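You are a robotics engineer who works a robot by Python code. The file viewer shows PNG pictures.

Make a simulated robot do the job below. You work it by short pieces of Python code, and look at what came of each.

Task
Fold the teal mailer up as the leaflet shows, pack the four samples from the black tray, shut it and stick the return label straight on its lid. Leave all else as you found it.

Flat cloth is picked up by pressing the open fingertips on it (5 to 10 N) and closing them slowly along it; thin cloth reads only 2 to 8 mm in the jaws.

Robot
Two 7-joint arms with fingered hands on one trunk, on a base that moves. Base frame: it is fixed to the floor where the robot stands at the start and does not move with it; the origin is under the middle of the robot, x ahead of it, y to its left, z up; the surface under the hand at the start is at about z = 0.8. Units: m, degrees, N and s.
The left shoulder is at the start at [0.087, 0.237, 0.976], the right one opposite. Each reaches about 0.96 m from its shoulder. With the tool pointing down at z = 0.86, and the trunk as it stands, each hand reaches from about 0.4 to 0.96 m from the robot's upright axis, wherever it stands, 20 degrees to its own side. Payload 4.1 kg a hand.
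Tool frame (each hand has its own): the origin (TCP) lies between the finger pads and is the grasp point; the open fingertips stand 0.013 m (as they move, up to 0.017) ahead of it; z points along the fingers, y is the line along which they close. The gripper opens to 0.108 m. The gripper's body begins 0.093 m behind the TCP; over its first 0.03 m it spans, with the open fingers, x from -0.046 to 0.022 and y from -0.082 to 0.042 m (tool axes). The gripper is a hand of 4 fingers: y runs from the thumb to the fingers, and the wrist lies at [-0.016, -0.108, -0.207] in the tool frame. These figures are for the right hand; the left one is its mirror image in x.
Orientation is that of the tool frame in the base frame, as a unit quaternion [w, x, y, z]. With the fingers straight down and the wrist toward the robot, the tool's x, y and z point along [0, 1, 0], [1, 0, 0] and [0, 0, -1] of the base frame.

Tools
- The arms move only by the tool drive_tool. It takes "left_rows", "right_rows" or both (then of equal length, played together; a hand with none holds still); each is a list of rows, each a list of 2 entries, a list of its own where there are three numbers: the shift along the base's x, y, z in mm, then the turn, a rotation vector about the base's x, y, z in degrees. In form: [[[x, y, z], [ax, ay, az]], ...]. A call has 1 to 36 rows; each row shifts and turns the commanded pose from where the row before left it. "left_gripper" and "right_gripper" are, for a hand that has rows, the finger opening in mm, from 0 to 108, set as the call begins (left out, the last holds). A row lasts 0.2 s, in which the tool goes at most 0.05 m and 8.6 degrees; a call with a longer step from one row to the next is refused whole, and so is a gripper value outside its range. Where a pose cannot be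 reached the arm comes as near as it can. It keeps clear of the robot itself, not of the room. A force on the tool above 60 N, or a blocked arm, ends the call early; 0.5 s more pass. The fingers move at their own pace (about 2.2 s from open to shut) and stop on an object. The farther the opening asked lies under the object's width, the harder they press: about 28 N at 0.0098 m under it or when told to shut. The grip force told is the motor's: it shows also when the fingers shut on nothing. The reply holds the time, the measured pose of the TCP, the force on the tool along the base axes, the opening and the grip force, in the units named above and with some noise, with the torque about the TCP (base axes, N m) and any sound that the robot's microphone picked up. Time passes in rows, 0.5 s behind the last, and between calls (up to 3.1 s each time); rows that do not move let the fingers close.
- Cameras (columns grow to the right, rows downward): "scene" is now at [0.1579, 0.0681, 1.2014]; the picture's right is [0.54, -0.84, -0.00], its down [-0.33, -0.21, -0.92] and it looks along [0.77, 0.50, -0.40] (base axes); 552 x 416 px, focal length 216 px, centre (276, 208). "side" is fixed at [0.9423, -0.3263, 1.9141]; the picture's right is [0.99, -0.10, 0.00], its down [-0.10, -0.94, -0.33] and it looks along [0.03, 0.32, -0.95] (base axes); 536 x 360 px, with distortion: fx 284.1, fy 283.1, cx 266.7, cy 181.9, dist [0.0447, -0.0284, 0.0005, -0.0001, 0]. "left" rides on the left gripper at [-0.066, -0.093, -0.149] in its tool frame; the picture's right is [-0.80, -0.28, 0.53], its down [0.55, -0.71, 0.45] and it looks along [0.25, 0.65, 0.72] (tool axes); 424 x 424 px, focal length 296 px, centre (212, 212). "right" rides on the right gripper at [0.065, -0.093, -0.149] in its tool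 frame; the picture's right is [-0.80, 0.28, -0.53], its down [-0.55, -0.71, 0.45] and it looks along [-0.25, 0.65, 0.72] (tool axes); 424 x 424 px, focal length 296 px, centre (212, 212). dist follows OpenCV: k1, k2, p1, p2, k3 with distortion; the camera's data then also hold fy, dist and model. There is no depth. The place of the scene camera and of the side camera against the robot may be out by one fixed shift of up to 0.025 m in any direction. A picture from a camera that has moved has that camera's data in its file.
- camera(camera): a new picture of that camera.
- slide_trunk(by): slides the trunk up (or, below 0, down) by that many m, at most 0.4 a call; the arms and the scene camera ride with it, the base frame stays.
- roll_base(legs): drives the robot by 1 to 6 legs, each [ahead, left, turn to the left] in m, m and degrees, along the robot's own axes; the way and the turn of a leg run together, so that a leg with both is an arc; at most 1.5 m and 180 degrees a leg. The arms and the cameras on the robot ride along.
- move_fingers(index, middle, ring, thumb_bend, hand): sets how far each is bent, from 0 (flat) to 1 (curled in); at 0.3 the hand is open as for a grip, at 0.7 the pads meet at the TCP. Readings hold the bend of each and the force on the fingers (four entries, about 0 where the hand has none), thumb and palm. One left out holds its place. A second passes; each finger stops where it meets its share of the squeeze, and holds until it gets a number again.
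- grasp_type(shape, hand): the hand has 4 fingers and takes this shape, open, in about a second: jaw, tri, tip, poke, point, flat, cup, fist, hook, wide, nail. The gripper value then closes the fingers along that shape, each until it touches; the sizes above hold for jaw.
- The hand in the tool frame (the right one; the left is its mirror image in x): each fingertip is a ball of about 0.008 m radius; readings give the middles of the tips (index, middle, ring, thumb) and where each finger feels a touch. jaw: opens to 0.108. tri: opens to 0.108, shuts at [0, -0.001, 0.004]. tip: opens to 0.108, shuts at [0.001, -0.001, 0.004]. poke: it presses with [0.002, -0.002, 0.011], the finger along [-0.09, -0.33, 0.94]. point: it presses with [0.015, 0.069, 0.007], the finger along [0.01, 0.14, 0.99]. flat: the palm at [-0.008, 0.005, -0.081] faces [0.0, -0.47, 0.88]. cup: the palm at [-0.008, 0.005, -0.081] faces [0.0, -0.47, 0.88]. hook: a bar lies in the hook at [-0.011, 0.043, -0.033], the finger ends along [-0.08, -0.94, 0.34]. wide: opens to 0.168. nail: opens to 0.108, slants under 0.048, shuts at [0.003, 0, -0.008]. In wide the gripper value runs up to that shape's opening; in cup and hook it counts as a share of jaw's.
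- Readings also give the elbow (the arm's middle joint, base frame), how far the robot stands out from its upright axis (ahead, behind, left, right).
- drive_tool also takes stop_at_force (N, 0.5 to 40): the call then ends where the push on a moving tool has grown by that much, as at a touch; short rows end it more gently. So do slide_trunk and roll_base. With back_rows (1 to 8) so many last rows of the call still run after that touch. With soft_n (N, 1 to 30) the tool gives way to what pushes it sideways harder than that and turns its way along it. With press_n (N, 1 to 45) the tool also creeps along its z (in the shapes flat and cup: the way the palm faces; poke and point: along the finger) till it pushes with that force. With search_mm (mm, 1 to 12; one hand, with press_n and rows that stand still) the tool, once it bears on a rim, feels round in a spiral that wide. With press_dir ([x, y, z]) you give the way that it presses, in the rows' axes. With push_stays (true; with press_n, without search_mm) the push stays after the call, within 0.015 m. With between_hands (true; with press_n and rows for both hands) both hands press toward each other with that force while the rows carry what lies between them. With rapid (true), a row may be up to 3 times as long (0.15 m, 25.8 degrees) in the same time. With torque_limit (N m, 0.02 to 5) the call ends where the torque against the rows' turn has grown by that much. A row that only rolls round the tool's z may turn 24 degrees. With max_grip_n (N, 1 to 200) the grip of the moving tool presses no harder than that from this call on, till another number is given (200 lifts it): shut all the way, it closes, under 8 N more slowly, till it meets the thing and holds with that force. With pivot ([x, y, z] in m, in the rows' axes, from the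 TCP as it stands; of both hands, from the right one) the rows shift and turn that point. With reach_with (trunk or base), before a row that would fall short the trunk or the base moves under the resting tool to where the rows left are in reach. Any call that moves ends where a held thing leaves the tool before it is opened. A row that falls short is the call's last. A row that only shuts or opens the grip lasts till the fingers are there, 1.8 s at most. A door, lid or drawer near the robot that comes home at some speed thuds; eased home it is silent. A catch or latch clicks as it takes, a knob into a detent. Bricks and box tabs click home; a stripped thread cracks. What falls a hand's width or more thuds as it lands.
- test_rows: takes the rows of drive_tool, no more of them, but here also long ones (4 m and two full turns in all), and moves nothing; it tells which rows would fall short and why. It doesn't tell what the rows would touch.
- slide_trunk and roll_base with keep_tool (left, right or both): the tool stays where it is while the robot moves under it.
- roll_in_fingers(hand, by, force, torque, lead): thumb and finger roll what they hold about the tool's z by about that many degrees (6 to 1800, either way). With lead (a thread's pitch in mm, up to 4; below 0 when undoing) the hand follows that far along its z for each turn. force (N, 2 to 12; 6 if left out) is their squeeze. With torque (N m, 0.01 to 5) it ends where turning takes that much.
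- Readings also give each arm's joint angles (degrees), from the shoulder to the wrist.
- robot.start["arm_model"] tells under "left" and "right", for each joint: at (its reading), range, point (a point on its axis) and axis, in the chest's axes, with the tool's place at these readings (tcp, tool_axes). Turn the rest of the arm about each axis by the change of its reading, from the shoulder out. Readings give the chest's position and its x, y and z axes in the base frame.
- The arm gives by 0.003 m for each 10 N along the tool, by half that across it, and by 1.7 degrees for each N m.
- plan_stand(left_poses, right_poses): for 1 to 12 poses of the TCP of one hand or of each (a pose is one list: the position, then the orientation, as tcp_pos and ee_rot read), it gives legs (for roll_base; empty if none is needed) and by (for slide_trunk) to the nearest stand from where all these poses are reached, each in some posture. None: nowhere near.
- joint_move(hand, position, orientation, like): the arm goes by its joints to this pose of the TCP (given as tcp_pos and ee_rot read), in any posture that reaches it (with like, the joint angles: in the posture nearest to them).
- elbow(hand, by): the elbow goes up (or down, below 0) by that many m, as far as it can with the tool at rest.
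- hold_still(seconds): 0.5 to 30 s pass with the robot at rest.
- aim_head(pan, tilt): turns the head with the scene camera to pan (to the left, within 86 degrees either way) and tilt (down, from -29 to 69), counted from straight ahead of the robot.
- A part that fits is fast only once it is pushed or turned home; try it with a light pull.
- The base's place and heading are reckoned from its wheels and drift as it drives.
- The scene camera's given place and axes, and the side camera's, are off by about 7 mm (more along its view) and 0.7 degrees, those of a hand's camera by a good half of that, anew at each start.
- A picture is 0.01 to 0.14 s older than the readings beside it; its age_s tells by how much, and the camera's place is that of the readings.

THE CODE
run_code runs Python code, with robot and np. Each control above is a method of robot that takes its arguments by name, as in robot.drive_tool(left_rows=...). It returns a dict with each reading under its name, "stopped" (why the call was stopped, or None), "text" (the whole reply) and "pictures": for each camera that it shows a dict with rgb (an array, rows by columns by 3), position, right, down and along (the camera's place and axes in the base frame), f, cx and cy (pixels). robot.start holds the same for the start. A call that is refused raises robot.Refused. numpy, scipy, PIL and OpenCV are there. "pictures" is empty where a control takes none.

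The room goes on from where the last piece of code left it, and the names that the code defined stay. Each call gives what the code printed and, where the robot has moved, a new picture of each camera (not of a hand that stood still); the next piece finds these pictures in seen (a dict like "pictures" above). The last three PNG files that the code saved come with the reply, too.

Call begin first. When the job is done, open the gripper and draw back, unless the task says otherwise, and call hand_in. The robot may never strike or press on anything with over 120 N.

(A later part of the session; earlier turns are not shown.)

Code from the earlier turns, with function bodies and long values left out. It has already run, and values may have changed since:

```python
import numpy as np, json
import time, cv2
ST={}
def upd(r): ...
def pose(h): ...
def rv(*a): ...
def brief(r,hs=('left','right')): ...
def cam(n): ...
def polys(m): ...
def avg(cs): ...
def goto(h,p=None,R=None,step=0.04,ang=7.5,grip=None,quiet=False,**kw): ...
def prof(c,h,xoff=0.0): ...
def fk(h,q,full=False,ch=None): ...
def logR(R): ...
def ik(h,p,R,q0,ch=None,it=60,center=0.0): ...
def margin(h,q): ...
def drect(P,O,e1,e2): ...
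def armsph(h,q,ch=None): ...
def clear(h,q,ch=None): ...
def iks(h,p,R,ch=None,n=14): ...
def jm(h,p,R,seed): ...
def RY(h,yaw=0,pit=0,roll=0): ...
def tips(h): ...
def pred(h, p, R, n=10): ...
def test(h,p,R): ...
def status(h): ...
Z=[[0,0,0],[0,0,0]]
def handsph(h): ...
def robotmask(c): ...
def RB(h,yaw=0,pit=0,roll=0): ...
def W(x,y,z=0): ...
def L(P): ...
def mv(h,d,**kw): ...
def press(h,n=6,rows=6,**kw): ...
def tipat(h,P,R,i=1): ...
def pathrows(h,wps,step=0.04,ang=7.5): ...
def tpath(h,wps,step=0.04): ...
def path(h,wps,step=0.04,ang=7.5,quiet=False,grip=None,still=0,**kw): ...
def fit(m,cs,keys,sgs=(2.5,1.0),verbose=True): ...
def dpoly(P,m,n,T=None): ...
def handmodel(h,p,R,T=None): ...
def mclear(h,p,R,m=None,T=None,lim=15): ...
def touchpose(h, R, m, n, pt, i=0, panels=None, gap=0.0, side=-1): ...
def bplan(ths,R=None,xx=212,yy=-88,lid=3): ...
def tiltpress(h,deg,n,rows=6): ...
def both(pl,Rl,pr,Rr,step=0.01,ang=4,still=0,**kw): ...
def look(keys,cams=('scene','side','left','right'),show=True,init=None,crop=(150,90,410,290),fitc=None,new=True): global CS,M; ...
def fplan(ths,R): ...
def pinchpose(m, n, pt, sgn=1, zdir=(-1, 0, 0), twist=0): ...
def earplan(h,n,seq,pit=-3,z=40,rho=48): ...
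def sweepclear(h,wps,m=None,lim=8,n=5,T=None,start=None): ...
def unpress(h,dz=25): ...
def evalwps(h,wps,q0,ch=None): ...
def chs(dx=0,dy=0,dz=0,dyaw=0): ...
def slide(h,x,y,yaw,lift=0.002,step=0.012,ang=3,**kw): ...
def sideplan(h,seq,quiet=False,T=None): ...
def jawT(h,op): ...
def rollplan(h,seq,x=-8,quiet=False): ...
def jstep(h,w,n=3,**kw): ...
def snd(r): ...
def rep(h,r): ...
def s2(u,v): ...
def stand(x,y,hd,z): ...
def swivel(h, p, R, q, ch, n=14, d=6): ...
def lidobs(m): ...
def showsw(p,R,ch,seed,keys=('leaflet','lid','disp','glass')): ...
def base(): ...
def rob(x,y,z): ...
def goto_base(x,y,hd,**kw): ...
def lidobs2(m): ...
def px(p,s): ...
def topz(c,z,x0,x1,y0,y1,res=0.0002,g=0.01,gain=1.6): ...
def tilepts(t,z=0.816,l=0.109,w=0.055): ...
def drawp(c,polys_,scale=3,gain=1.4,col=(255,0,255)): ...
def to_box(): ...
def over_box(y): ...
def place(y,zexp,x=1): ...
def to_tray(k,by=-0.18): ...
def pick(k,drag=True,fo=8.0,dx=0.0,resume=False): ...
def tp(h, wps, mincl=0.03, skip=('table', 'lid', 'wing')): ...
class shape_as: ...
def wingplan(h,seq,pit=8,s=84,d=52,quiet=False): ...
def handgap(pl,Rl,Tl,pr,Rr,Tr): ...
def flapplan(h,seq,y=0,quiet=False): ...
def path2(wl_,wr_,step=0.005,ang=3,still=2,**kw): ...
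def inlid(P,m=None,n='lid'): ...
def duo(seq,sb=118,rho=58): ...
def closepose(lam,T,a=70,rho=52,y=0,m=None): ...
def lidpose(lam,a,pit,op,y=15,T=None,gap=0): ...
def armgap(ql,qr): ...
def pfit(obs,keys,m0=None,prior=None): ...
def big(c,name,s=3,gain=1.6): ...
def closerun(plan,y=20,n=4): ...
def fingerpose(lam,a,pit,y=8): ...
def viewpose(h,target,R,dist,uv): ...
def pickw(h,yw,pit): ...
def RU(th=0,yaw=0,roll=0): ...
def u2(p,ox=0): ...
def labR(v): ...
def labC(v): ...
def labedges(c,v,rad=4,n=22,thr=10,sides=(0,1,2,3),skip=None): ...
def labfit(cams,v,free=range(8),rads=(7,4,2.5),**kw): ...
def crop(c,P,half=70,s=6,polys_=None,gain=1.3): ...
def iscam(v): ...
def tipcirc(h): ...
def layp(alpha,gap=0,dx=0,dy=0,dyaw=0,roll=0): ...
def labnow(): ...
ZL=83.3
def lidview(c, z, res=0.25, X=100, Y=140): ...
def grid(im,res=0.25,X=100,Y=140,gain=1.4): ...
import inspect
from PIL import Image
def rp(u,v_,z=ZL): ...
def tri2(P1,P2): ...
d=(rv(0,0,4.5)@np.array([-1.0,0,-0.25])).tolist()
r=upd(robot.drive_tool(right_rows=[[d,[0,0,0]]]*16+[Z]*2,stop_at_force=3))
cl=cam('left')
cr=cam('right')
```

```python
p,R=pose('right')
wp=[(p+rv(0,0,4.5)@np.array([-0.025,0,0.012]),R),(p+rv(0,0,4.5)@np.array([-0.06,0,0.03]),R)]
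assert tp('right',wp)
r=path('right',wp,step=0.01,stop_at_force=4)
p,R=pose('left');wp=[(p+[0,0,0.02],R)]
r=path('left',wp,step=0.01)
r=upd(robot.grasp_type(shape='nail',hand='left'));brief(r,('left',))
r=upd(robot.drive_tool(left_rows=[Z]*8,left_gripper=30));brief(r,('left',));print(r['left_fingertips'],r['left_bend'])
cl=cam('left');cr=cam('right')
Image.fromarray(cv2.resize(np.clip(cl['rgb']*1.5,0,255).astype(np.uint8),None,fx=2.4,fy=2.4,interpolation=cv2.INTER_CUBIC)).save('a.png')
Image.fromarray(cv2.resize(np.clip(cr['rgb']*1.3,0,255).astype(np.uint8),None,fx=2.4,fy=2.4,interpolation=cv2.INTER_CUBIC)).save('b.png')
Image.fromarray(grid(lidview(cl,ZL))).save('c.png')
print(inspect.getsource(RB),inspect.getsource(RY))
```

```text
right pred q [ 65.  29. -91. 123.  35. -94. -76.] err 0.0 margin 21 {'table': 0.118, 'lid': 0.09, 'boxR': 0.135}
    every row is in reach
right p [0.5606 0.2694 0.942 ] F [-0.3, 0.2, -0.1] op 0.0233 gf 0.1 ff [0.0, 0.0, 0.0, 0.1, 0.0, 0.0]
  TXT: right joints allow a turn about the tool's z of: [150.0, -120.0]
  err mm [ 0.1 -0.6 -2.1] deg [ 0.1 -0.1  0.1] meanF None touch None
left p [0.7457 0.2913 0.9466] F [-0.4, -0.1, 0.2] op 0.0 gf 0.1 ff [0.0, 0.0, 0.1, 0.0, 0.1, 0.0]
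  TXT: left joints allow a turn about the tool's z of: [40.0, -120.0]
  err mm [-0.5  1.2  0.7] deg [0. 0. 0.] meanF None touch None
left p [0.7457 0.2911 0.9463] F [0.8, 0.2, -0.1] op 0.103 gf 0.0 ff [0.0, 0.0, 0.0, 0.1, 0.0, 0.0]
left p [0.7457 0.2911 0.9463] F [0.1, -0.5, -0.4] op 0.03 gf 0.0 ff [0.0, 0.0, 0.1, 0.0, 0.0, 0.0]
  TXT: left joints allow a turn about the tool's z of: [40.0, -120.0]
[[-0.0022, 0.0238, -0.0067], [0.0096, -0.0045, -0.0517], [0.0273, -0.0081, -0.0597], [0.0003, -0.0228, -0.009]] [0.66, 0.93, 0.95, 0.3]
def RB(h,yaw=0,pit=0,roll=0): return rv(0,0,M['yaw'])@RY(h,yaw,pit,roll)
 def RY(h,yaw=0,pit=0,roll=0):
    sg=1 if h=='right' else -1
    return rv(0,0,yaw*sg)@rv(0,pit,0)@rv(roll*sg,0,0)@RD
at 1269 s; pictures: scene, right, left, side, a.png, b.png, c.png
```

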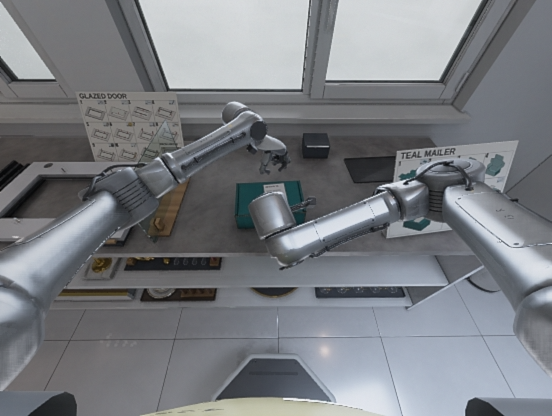

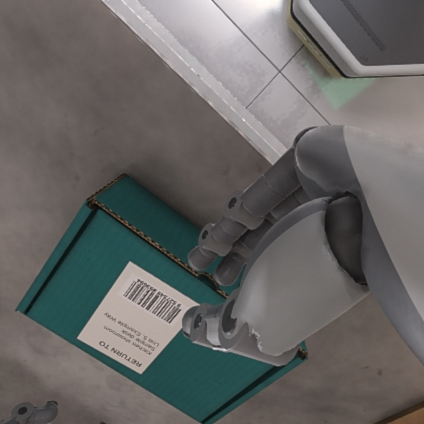

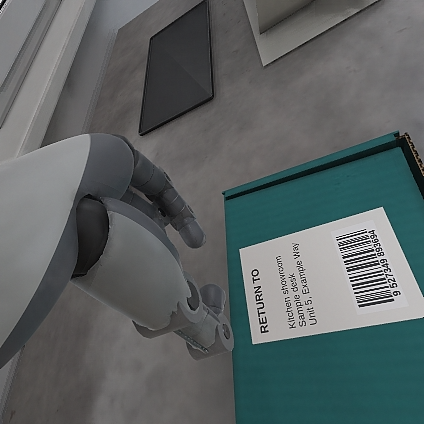

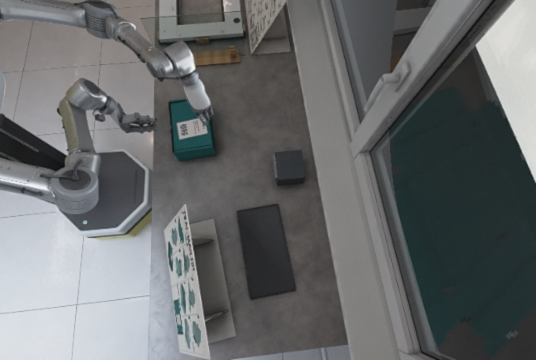

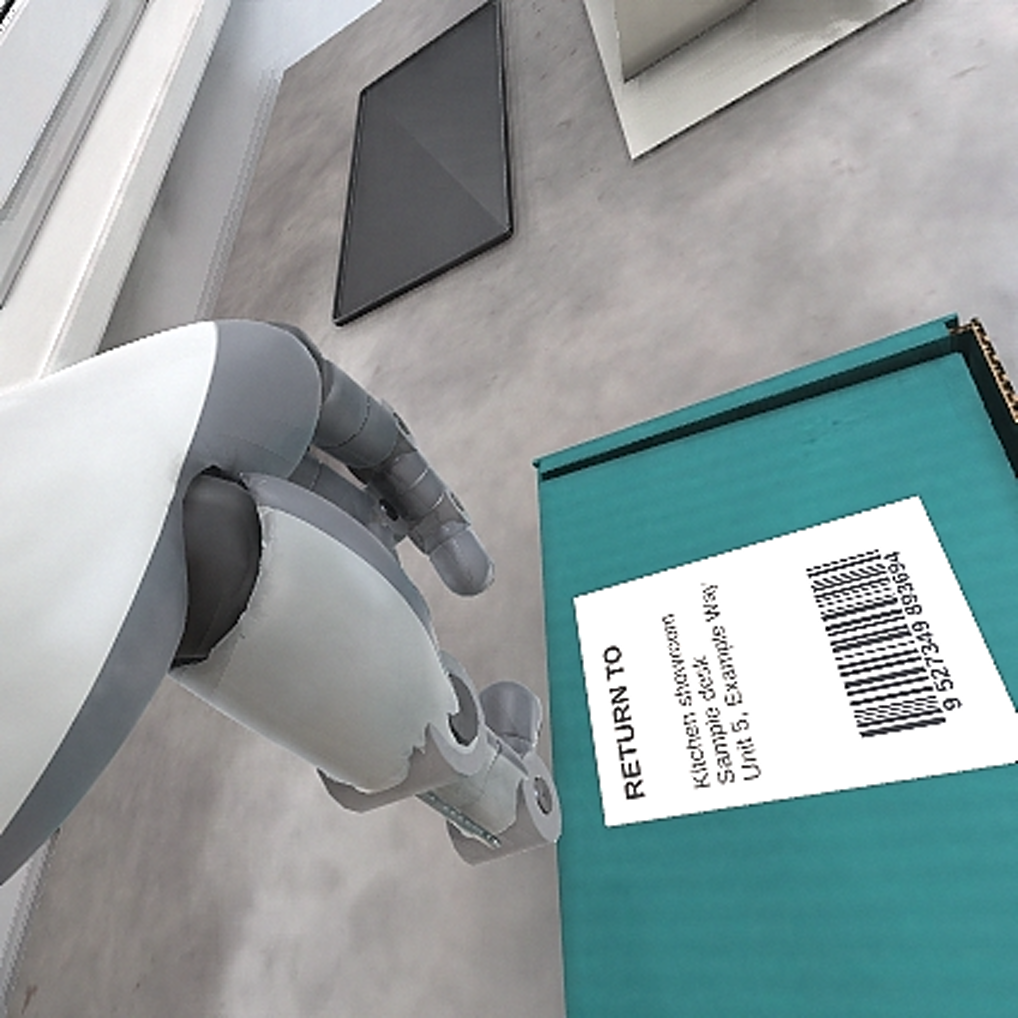

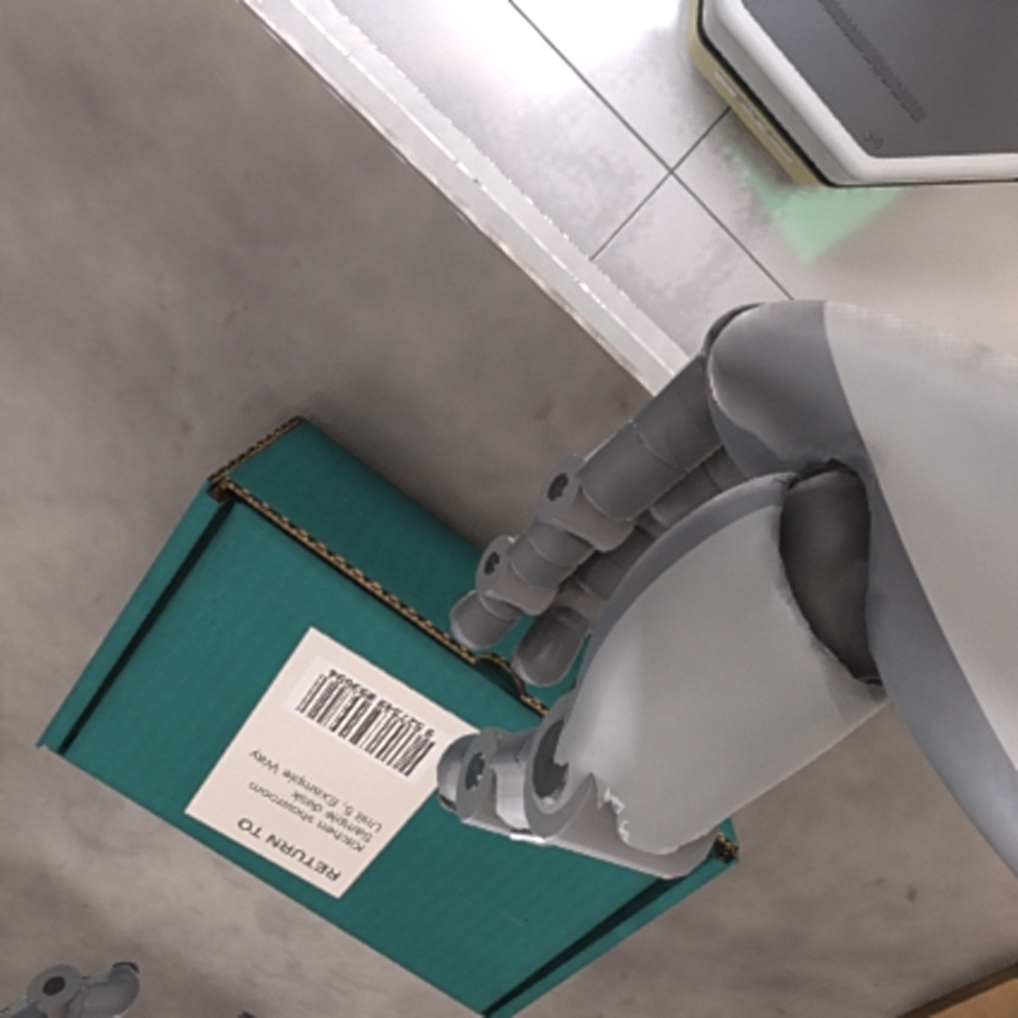

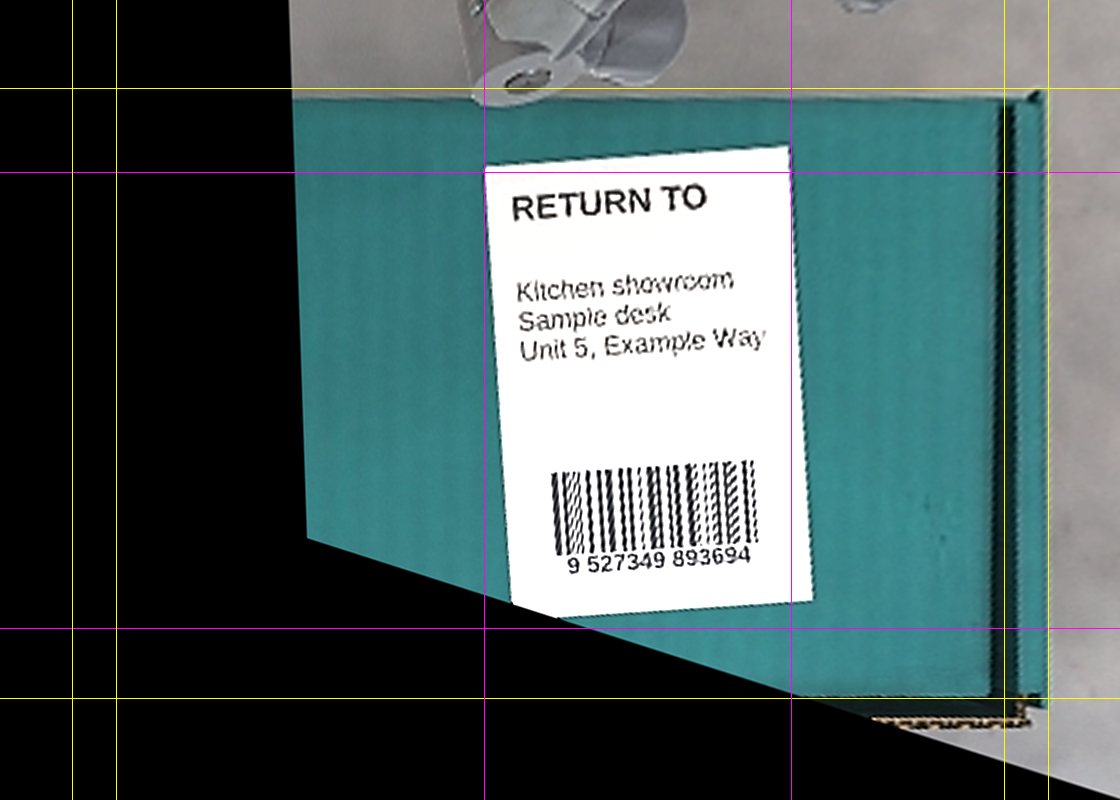

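```python
Rn=RB('left',88,8)
pa=tipat('left',W(-40,-76,125),Rn,0);pb=tipat('left',W(-40,-76,92),Rn,0);pc=tipat('left',W(-40,-55,92),Rn,0)
print(tp('left',[(pa+[0,0,0.01],Rn),(pb,Rn),(pc,Rn)]))
qr=np.array(ST['right_joint angles']);q=np.array(ST['left_joint angles'])
pr,Rr=pose('right')
for p_ in (pa,pb,pc):
    q,e=ik('left',p_,Rn,q);print(q.round(0),e,armgap(q,qr),handgap(p_,Rn,np.array(ST['left_fingertips']),pr,Rr,np.array(ST['right_fingertips'])))
print([L(pb+Rn@np.array(t)).round(1) for t in ST['left_fingertips']])
def labmeas(c,guess=None,show=True):
    # label corners and the lid's back edge in the rectified picture
    im=lidview(c,ZL).astype(np.float32);g=im.min(axis=2);valid=im.sum(axis=2)>5
    m=(g>0.6*np.percentile(g[200:560,520:760],70)).astype(np.uint8)
    m=cv2.morphologyEx(m,cv2.MORPH_CLOSE,np.ones((15,15),np.uint8));n,lab=cv2.connectedComponents(m);m=(lab==lab[400,640]).astype(np.uint8)
    def line(pts):
        pts=np.array(pts,float);k=np.ones(len(pts),bool)
        for th in (6,3,1.5,1.2):
            a=np.polyfit(pts[k,0],pts[k,1],1);k2=np.abs(np.polyval(a,pts[:,0])-pts[:,1])<th
            if k2.sum()>20:k=k2
        return a,int(k.sum())
    def rans(pts):
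        pts=np.array(pts,float);best=None;rs=np.random.RandomState(0)
        for _ in range(300):
            i,j=rs.choice(len(pts),2,replace=False)
            if abs(pts[i,0]-pts[j,0])<60:continue
            a=np.polyfit(pts[[i,j],0],pts[[i,j],1],1)
            if abs(a[0])>0.2:continue
            k=np.abs(np.polyval(a,pts[:,0])-pts[:,1])<1.3
            if best is None or k.sum()>best.sum():best=k
        return np.polyfit(pts[best,0],pts[best,1],1),int(best.sum())
    ys,xs=np.nonzero(m);out={}
    cols=range(510,775);rows=range(200,590)
    out['far']=rans([(u,np.nonzero(m[:,u])[0].min()) for u in cols if m[:,u].any()])
    out['near']=rans([(u,np.nonzero(m[:,u])[0].max()) for u in cols if m[:,u].any()])
    out['left']=rans([(v,np.nonzero(m[v])[0].min()) for v in rows if m[v].any()])
    out['right']=rans([(v,np.nonzero(m[v])[0].max()) for v in rows if m[v].any()])
    teal=((im[...,1]-im[...,0])>0.25*im[...,1])&valid
    out['back']=rans([(u,60+np.nonzero(teal[60:140,u])[0].min()) for u in range(130,990) if teal[60:140,u].any()])
    b=np.degrees(np.arctan(out['back'][0][0]))
    ang={k:round(float((-np.degrees(np.arctan(out[k][0][0]))+b) if k in('far','near') else (np.degrees(np.arctan(out[k][0][0]))+b)),2) for k in('far','near','left','right')}
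    print('CCW angles',ang,'n',{k:v[1] for k,v in out.items()},'back slope',round(b,2))
    print('  far gap mm',round((np.polyval(out['far'][0],640)-np.polyval(out['back'][0],640))/4,1),'length',round((np.polyval(out['near'][0],640)-np.polyval(out['far'][0],640))/4,1),'y left/right',round(140-np.polyval(out['left'][0],400)/4,1),round(140-np.polyval(out['right'][0],400)/4,1))
    return out
for c in (cl,cr):
    try: labmeas(c)
    except Exception as e: print('fail',e)
```

```text
left pred q [ 54.  24. -55.  86.  68. -69. -23.] err 0.0 margin 43 {'glass': 0.097, 'table': 0.147, 'lid': 0.062, 'boxR': 0.072}
    every row is in reach
True
[ 57.  23. -54.  87.  69. -72. -20.] 0.0002274608314522329 0.075 (0.05, 'Tp', 'Tt')
[ 55.  21. -56.  84.  68. -69. -22.] 1.3089933677021209e-05 0.072 (0.039, 'cam', 'Td')
[ 54.  24. -55.  86.  68. -69. -23.] 4.258774482667067e-06 0.077 (0.045, 'Tp', 'Tt')
[array([-40., -76.,  92.]), array([-29. , -53.8, 140.5]), array([-11.4, -50.8, 148.9]), array([-39.1, -30.1, 100.8])]
CCW angles {'far': 3.8, 'near': 3.71, 'left': 3.54, 'right': 3.08} n {'far': 265, 'near': 227, 'left': 390, 'right': 390, 'back': 636} back slope -0.01
  far gap mm 14.5 length 113.6 y left/right 15.2 -60.3
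CCW angles {'far': 3.76, 'near': 3.71, 'left': 4.09, 'right': 3.47} n {'far': 265, 'near': 261, 'left': 287, 'right': 390, 'back': 855} back slope -0.15
  far gap mm 12.1 length 118.4 y left/right 17.4 -59.1
at 1269 s; pictures: scene, side
```

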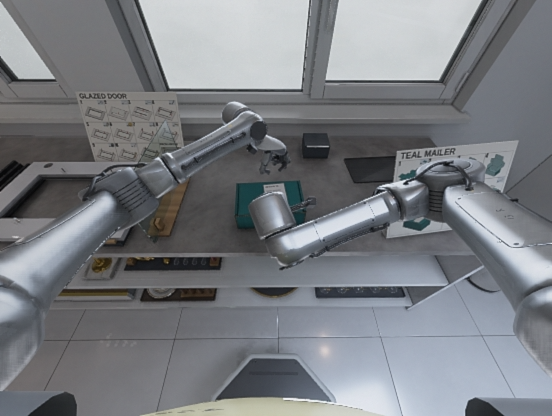

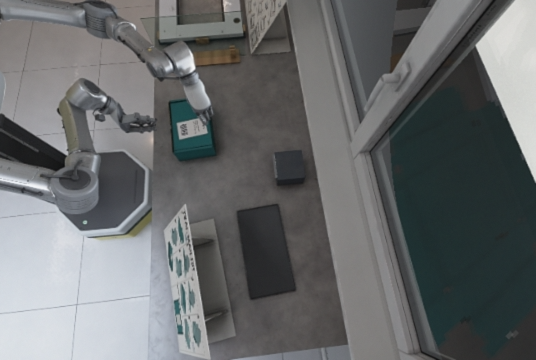

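```python
wp=[(tipat('left',W(10,-60,140),RB('left',80,6),0),RB('left',80,6)),(tipat('left',W(-40,-76,125),Rn,0),Rn),(tipat('left',W(-40,-76,102),Rn,0),Rn)]
assert tp('left',wp)
r=path('left',wp,step=0.012,ang=4,still=3,stop_at_force=4)
print([L(t).round(1) for t in tips('left')])
cl=cam('left');cr=cam('right')
Image.fromarray(cv2.resize(np.clip(cl['rgb']*1.2,0,255).astype(np.uint8),None,fx=2.4,fy=2.4,interpolation=cv2.INTER_CUBIC)).save('a.png')
Image.fromarray(cv2.resize(np.clip(cr['rgb']*1.2,0,255).astype(np.uint8),None,fx=2.4,fy=2.4,interpolation=cv2.INTER_CUBIC)).save('b.png')
```

```text
left pred q [ 56.  22. -55.  85.  68. -70. -21.] err 0.0 margin 44 {'glass': 0.102, 'lid': 0.072, 'boxR': 0.081}
    every row is in reach
left p [0.6529 0.2472 0.8976] F [-0.3, 0.6, -0.3] op 0.0301 gf 0.0 ff [0.1, 0.1, 0.1, 0.0, 0.0, 0.0]
  TXT: left joints allow a turn about the tool's z of: [60.0, -40.0]
  err mm [ 0.8 -2.3 -1.1] deg [-0.4 -0.2  0.1] meanF [0.04, 0.1, 0.05] touch None
[array([-39.3, -78.3, 101.1]), array([-28.5, -55.8, 149.5]), array([-10.9, -52.7, 157.9]), array([-38.5, -32.4, 109.5])]
at 1275 s; pictures: scene, left, side, a.png, b.png
```

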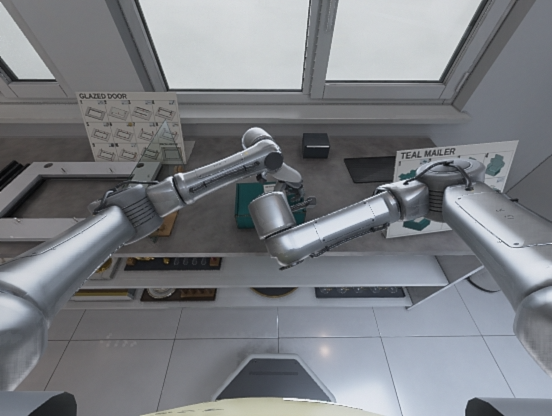

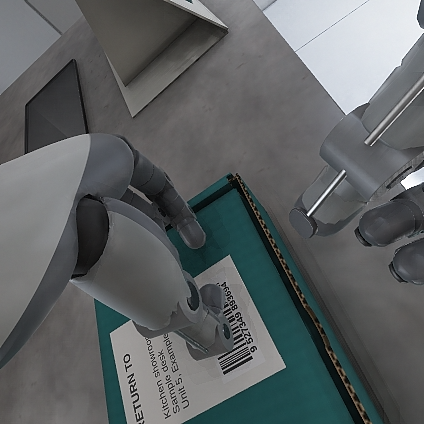

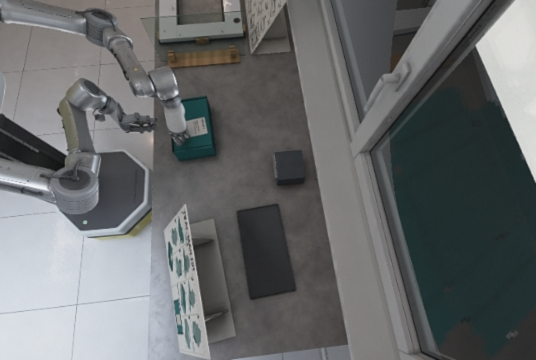

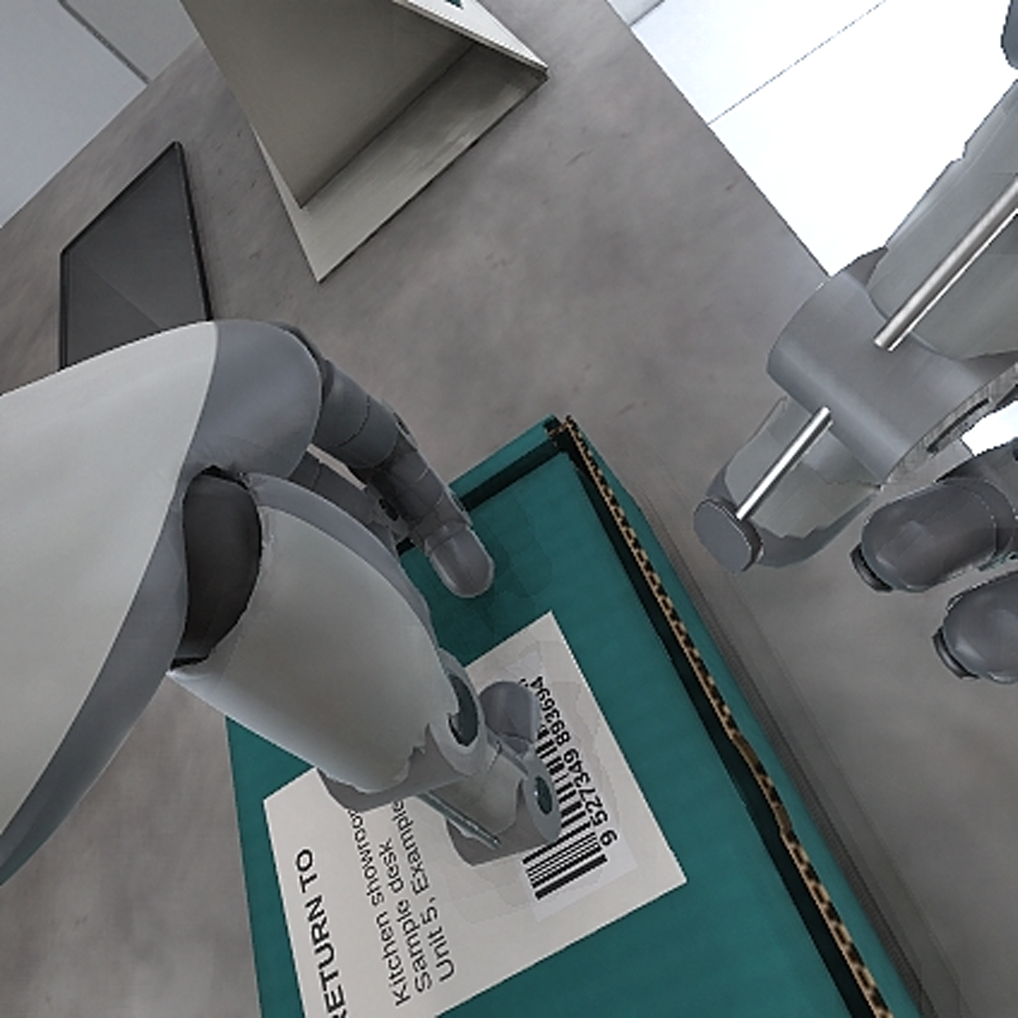

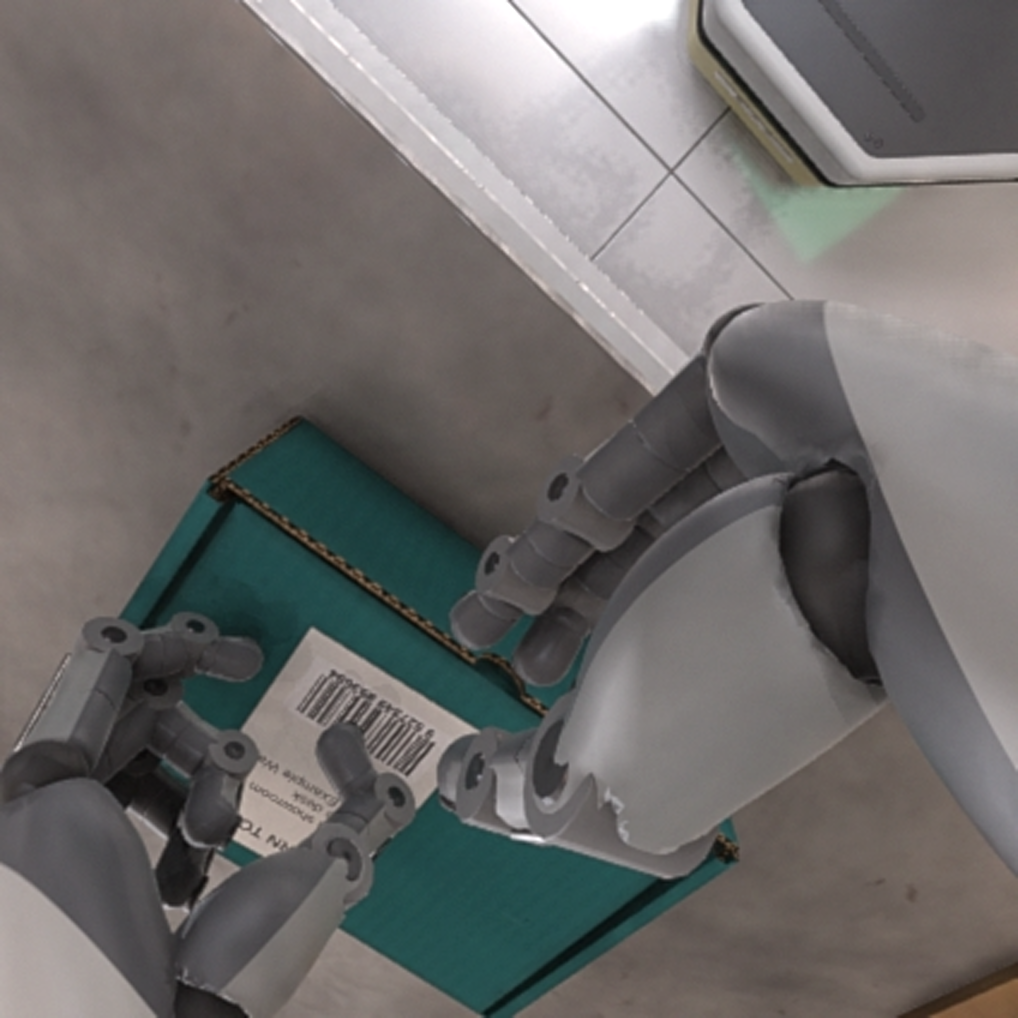

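```python
CR0=cr
r=upd(robot.drive_tool(left_rows=[[[0,0.5,-2],[0,0,0]]]*3+[Z]*2));print(L(tips('left')[0]).round(1),r['left_finger forces'])
for k in range(8):
    if r['left_finger forces'][0]>0.5: break
    r=upd(robot.drive_tool(left_rows=[[[0,0,-1],[0,0,0]]]+[Z]*3))
    print(L(tips('left')[0]).round(1),r['left_finger forces'],r.get('left_mean force'),r.get('left_touch'))
r=upd(robot.drive_tool(left_rows=[Z]*6,press_n=1.5,press_dir=[0,0,-1]))
p,R=pose('left')
print(L(tips('left')[0]).round(1),L(tips('left')[3]).round(1),r['left_finger forces'],r.get('left_mean force'),[None if t is None else L(p+R@np.array(t)).round(1) for t in (r.get('left_touch') or [])])
cl=cam('left');cr=cam('right')
Image.fromarray(cv2.resize(np.clip(cl['rgb'][190:330,140:280]*1.3,0,255).astype(np.uint8),None,fx=6,fy=6,interpolation=cv2.INTER_CUBIC)).save('a.png')
Image.fromarray(cv2.resize(np.clip(cr['rgb'][230:370,50:190]*1.3,0,255).astype(np.uint8),None,fx=6,fy=6,interpolation=cv2.INTER_CUBIC)).save('b.png')
```

```text
[-38.3 -77.   95.2] [0.0, 0.0, 0.0, 0.1, 0.0, 0.0]
[-39.4 -75.9  95.1] [0.0, 0.0, 0.0, 0.0, 0.0, 0.0] [0.19, 0.23, -0.04] None
[-40.1 -75.5  91.7] [0.0, 0.0, 0.1, 0.0, 0.0, 0.0] [0.48, 0.27, -0.1] None
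[-39.3 -76.1  92.6] [0.1, 0.1, 0.0, 0.0, 0.1, 0.1] [-0.04, 0.03, 0.21] None
[-39.3 -76.5  90.3] [0.0, 0.1, 0.0, 0.1, 0.0, 0.1] [0.2, -0.25, -0.27] None
[-39.3 -76.5  90.3] [0.1, 0.1, 0.1, 0.1, 0.0, 0.0] [0.06, -0.22, 0.03] None
[-38.5 -76.3  89.9] [0.1, 0.1, 0.0, 0.0, 0.0, 0.1] [-0.08, -0.05, 0.25] None
[-39.  -75.8  88.8] [0.0, 0.0, 0.0, 0.0, 0.0, 0.1] [0.25, -0.13, 0.0] None
[-37.7 -76.8  88.5] [0.3, 0.0, 0.0, 0.0, 0.0, 0.0] [0.51, 0.42, 0.12] [[-0.0052, 0.0205, 0.001], None, None, None]
[-37.9 -75.3  89.8] [-38.1 -30.6  96.3] [2.4, 0.0, 0.0, 0.0, 0.1, 0.0] [0.18, -0.17, 0.79] [array([-42.7, -71.5,  81.1]), None, None, None]
at 1285 s; pictures: scene, left, side, a.png, b.png
```

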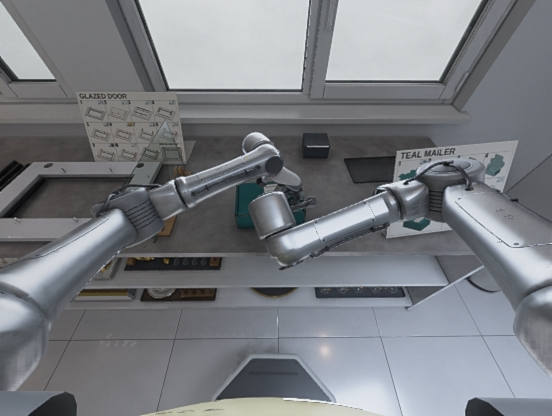

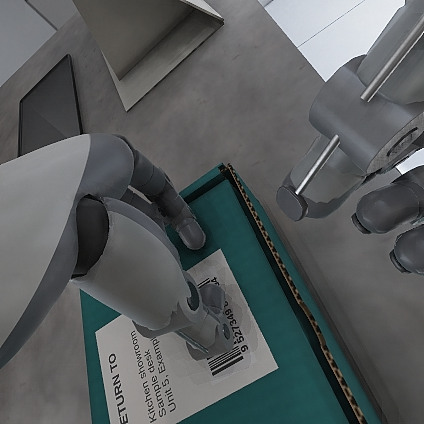

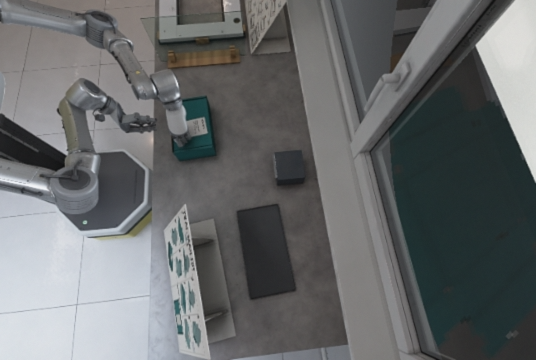

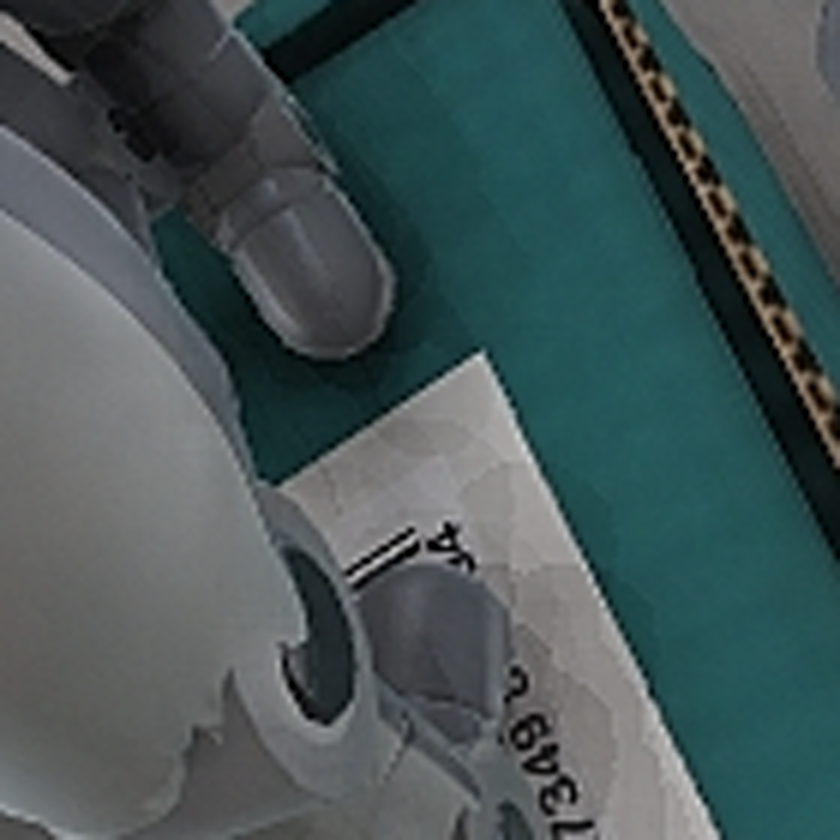

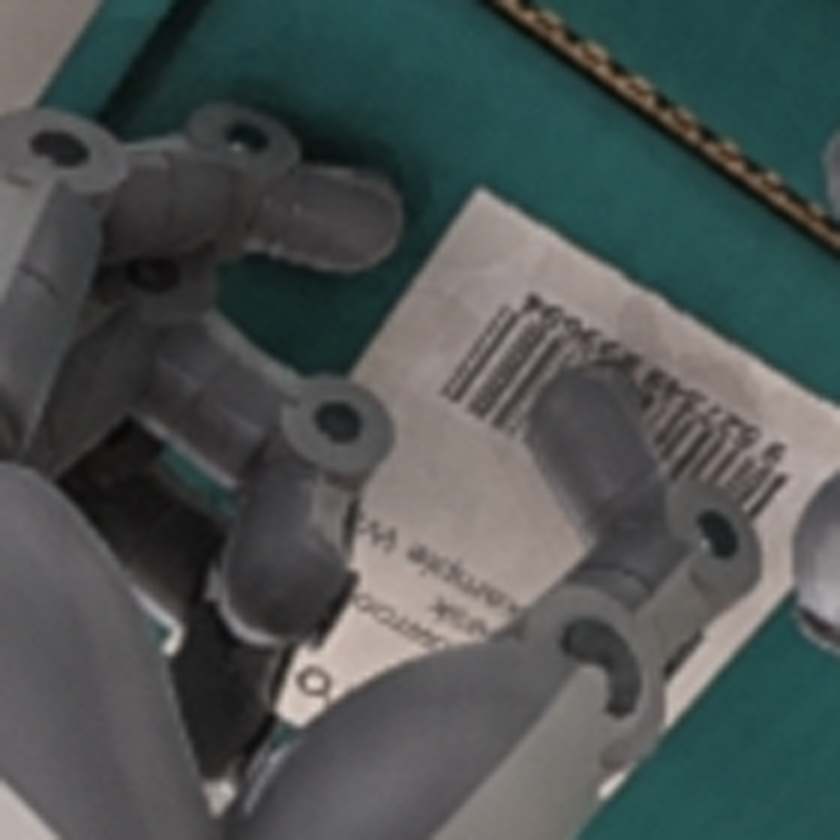

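```python
def slide(dv,n,pn=1.2,still=2):
    d=(rv(0,0,4.5)@np.array(dv,float)).tolist()
    r=upd(robot.drive_tool(left_rows=[[d,[0,0,0]]]*n+[Z]*still,press_n=pn,press_dir=[0,0,-1]))
    p,R=pose('left')
    print(L(tips('left')[0]).round(1),r['left_finger forces'],r.get('left_mean force'),[None if t is None else L(p+R@np.array(t)).round(1) for t in (r.get('left_touch') or [])],r['stopped'],snd(r))
    return r
def cmpv():
    global cl,cr
    cl=cam('left');cr=cam('right')
    a=lidview(CR0,ZL);b=lidview(cr,ZL)
    im=np.dstack([a[...,0],b[...,0],b[...,0]]).astype(np.float32)
    Image.fromarray(np.clip(im*1.5,0,255).astype(np.uint8)[60:760,380:1060]).save('c.png')
    Image.fromarray(cv2.resize(np.clip(cl['rgb'][190:330,140:280]*1.3,0,255).astype(np.uint8),None,fx=6,fy=6,interpolation=cv2.INTER_CUBIC)).save('a.png')
    Image.fromarray(grid(lidview(cl,ZL))).save('b.png')
slide([0,1,0],6)
slide([0,0.7,0],7)
cmpv()
```

```text
[-38.1 -70.7  88.7] [0.6, 0.0, 0.1, 0.0, 0.0, 0.1] [-0.34, -0.8, 1.32] [array([-42. , -67.2,  80.6]), None, None, None] None []
[-39.5 -64.1  89. ] [1.0, 0.1, 0.0, 0.0, 0.0, 0.0] [-0.24, -0.35, 1.09] [array([-41.5, -60.9,  80.5]), None, None, None] None []
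at 1289 s; pictures: scene, left, side, c.png, a.png, b.png
```

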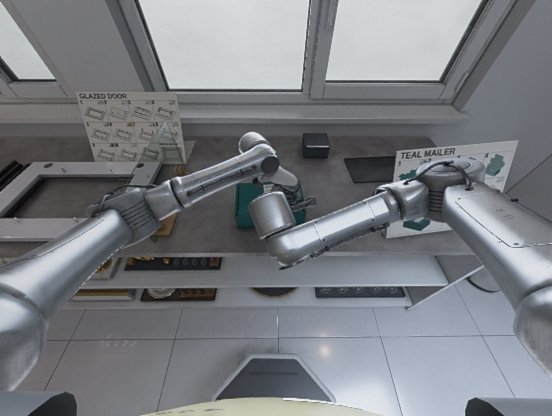

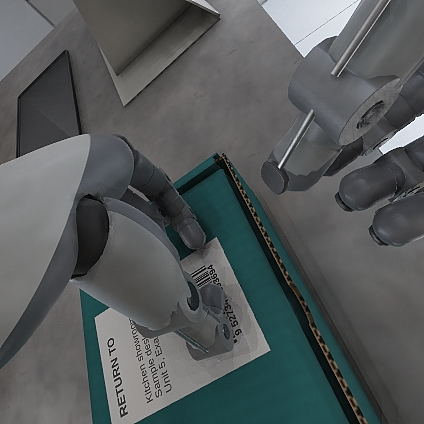

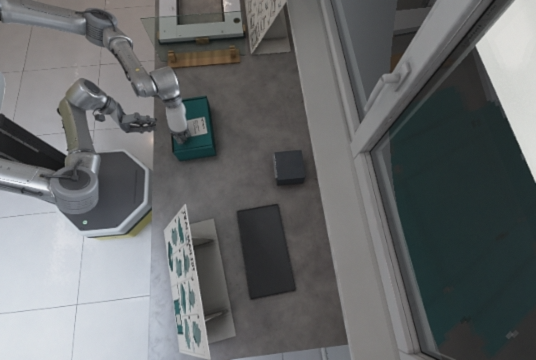

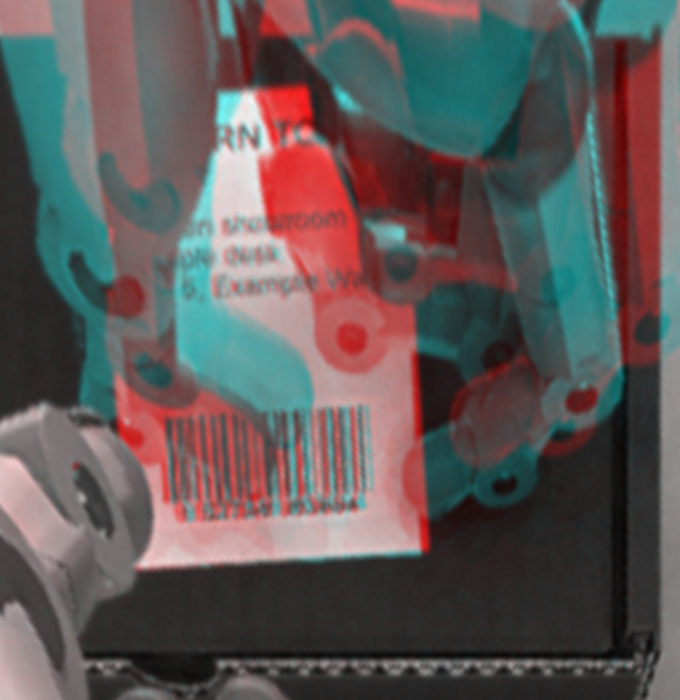

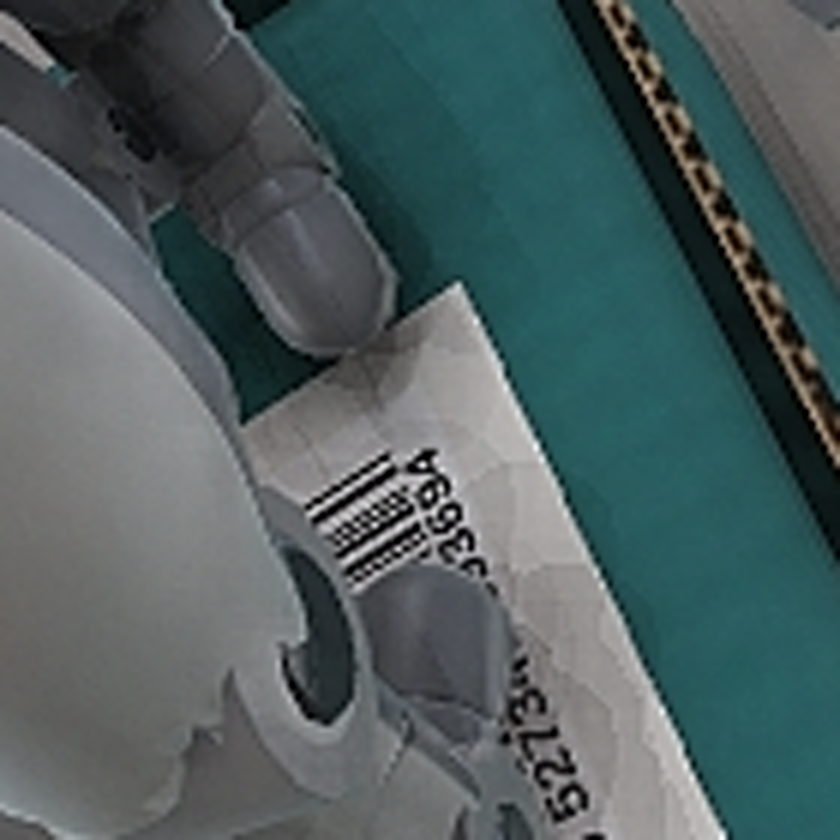

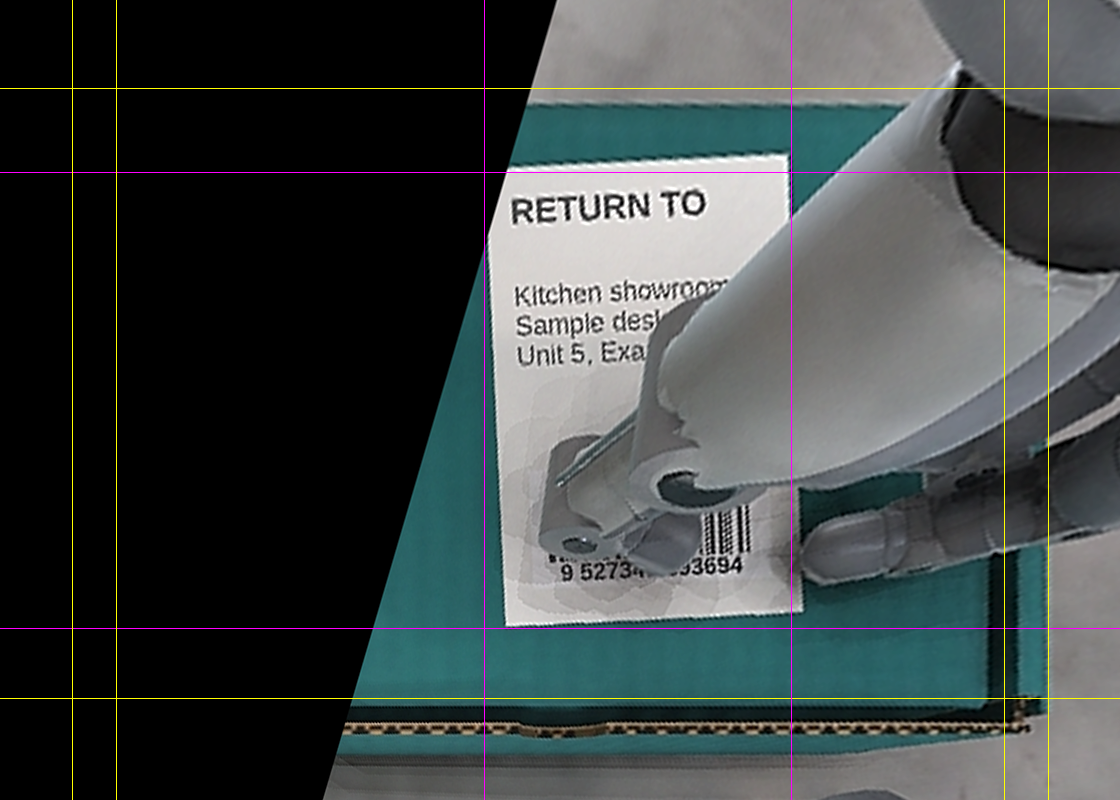

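```python
slide([0,0.6,0],5)
cmpv()
try: labmeas(cl)
except Exception as e: print(e)
```

```text
[-38.1 -60.7  88.4] [1.3, 0.1, 0.0, 0.1, 0.0, 0.0] [-0.09, -0.3, 1.46] [array([-42.3, -58.3,  79.7]), None, None, None] None []
CCW angles {'far': 0.08, 'near': 0.19, 'left': 0.15, 'right': 0.15} n {'far': 237, 'near': 124, 'left': 390, 'right': 254, 'back': 379} back slope 0.15
  far gap mm -0.3 length 169.6 y left/right 140.0 -139.7
at 1290 s; pictures: scene, left, side, c.png, a.png, b.png
```

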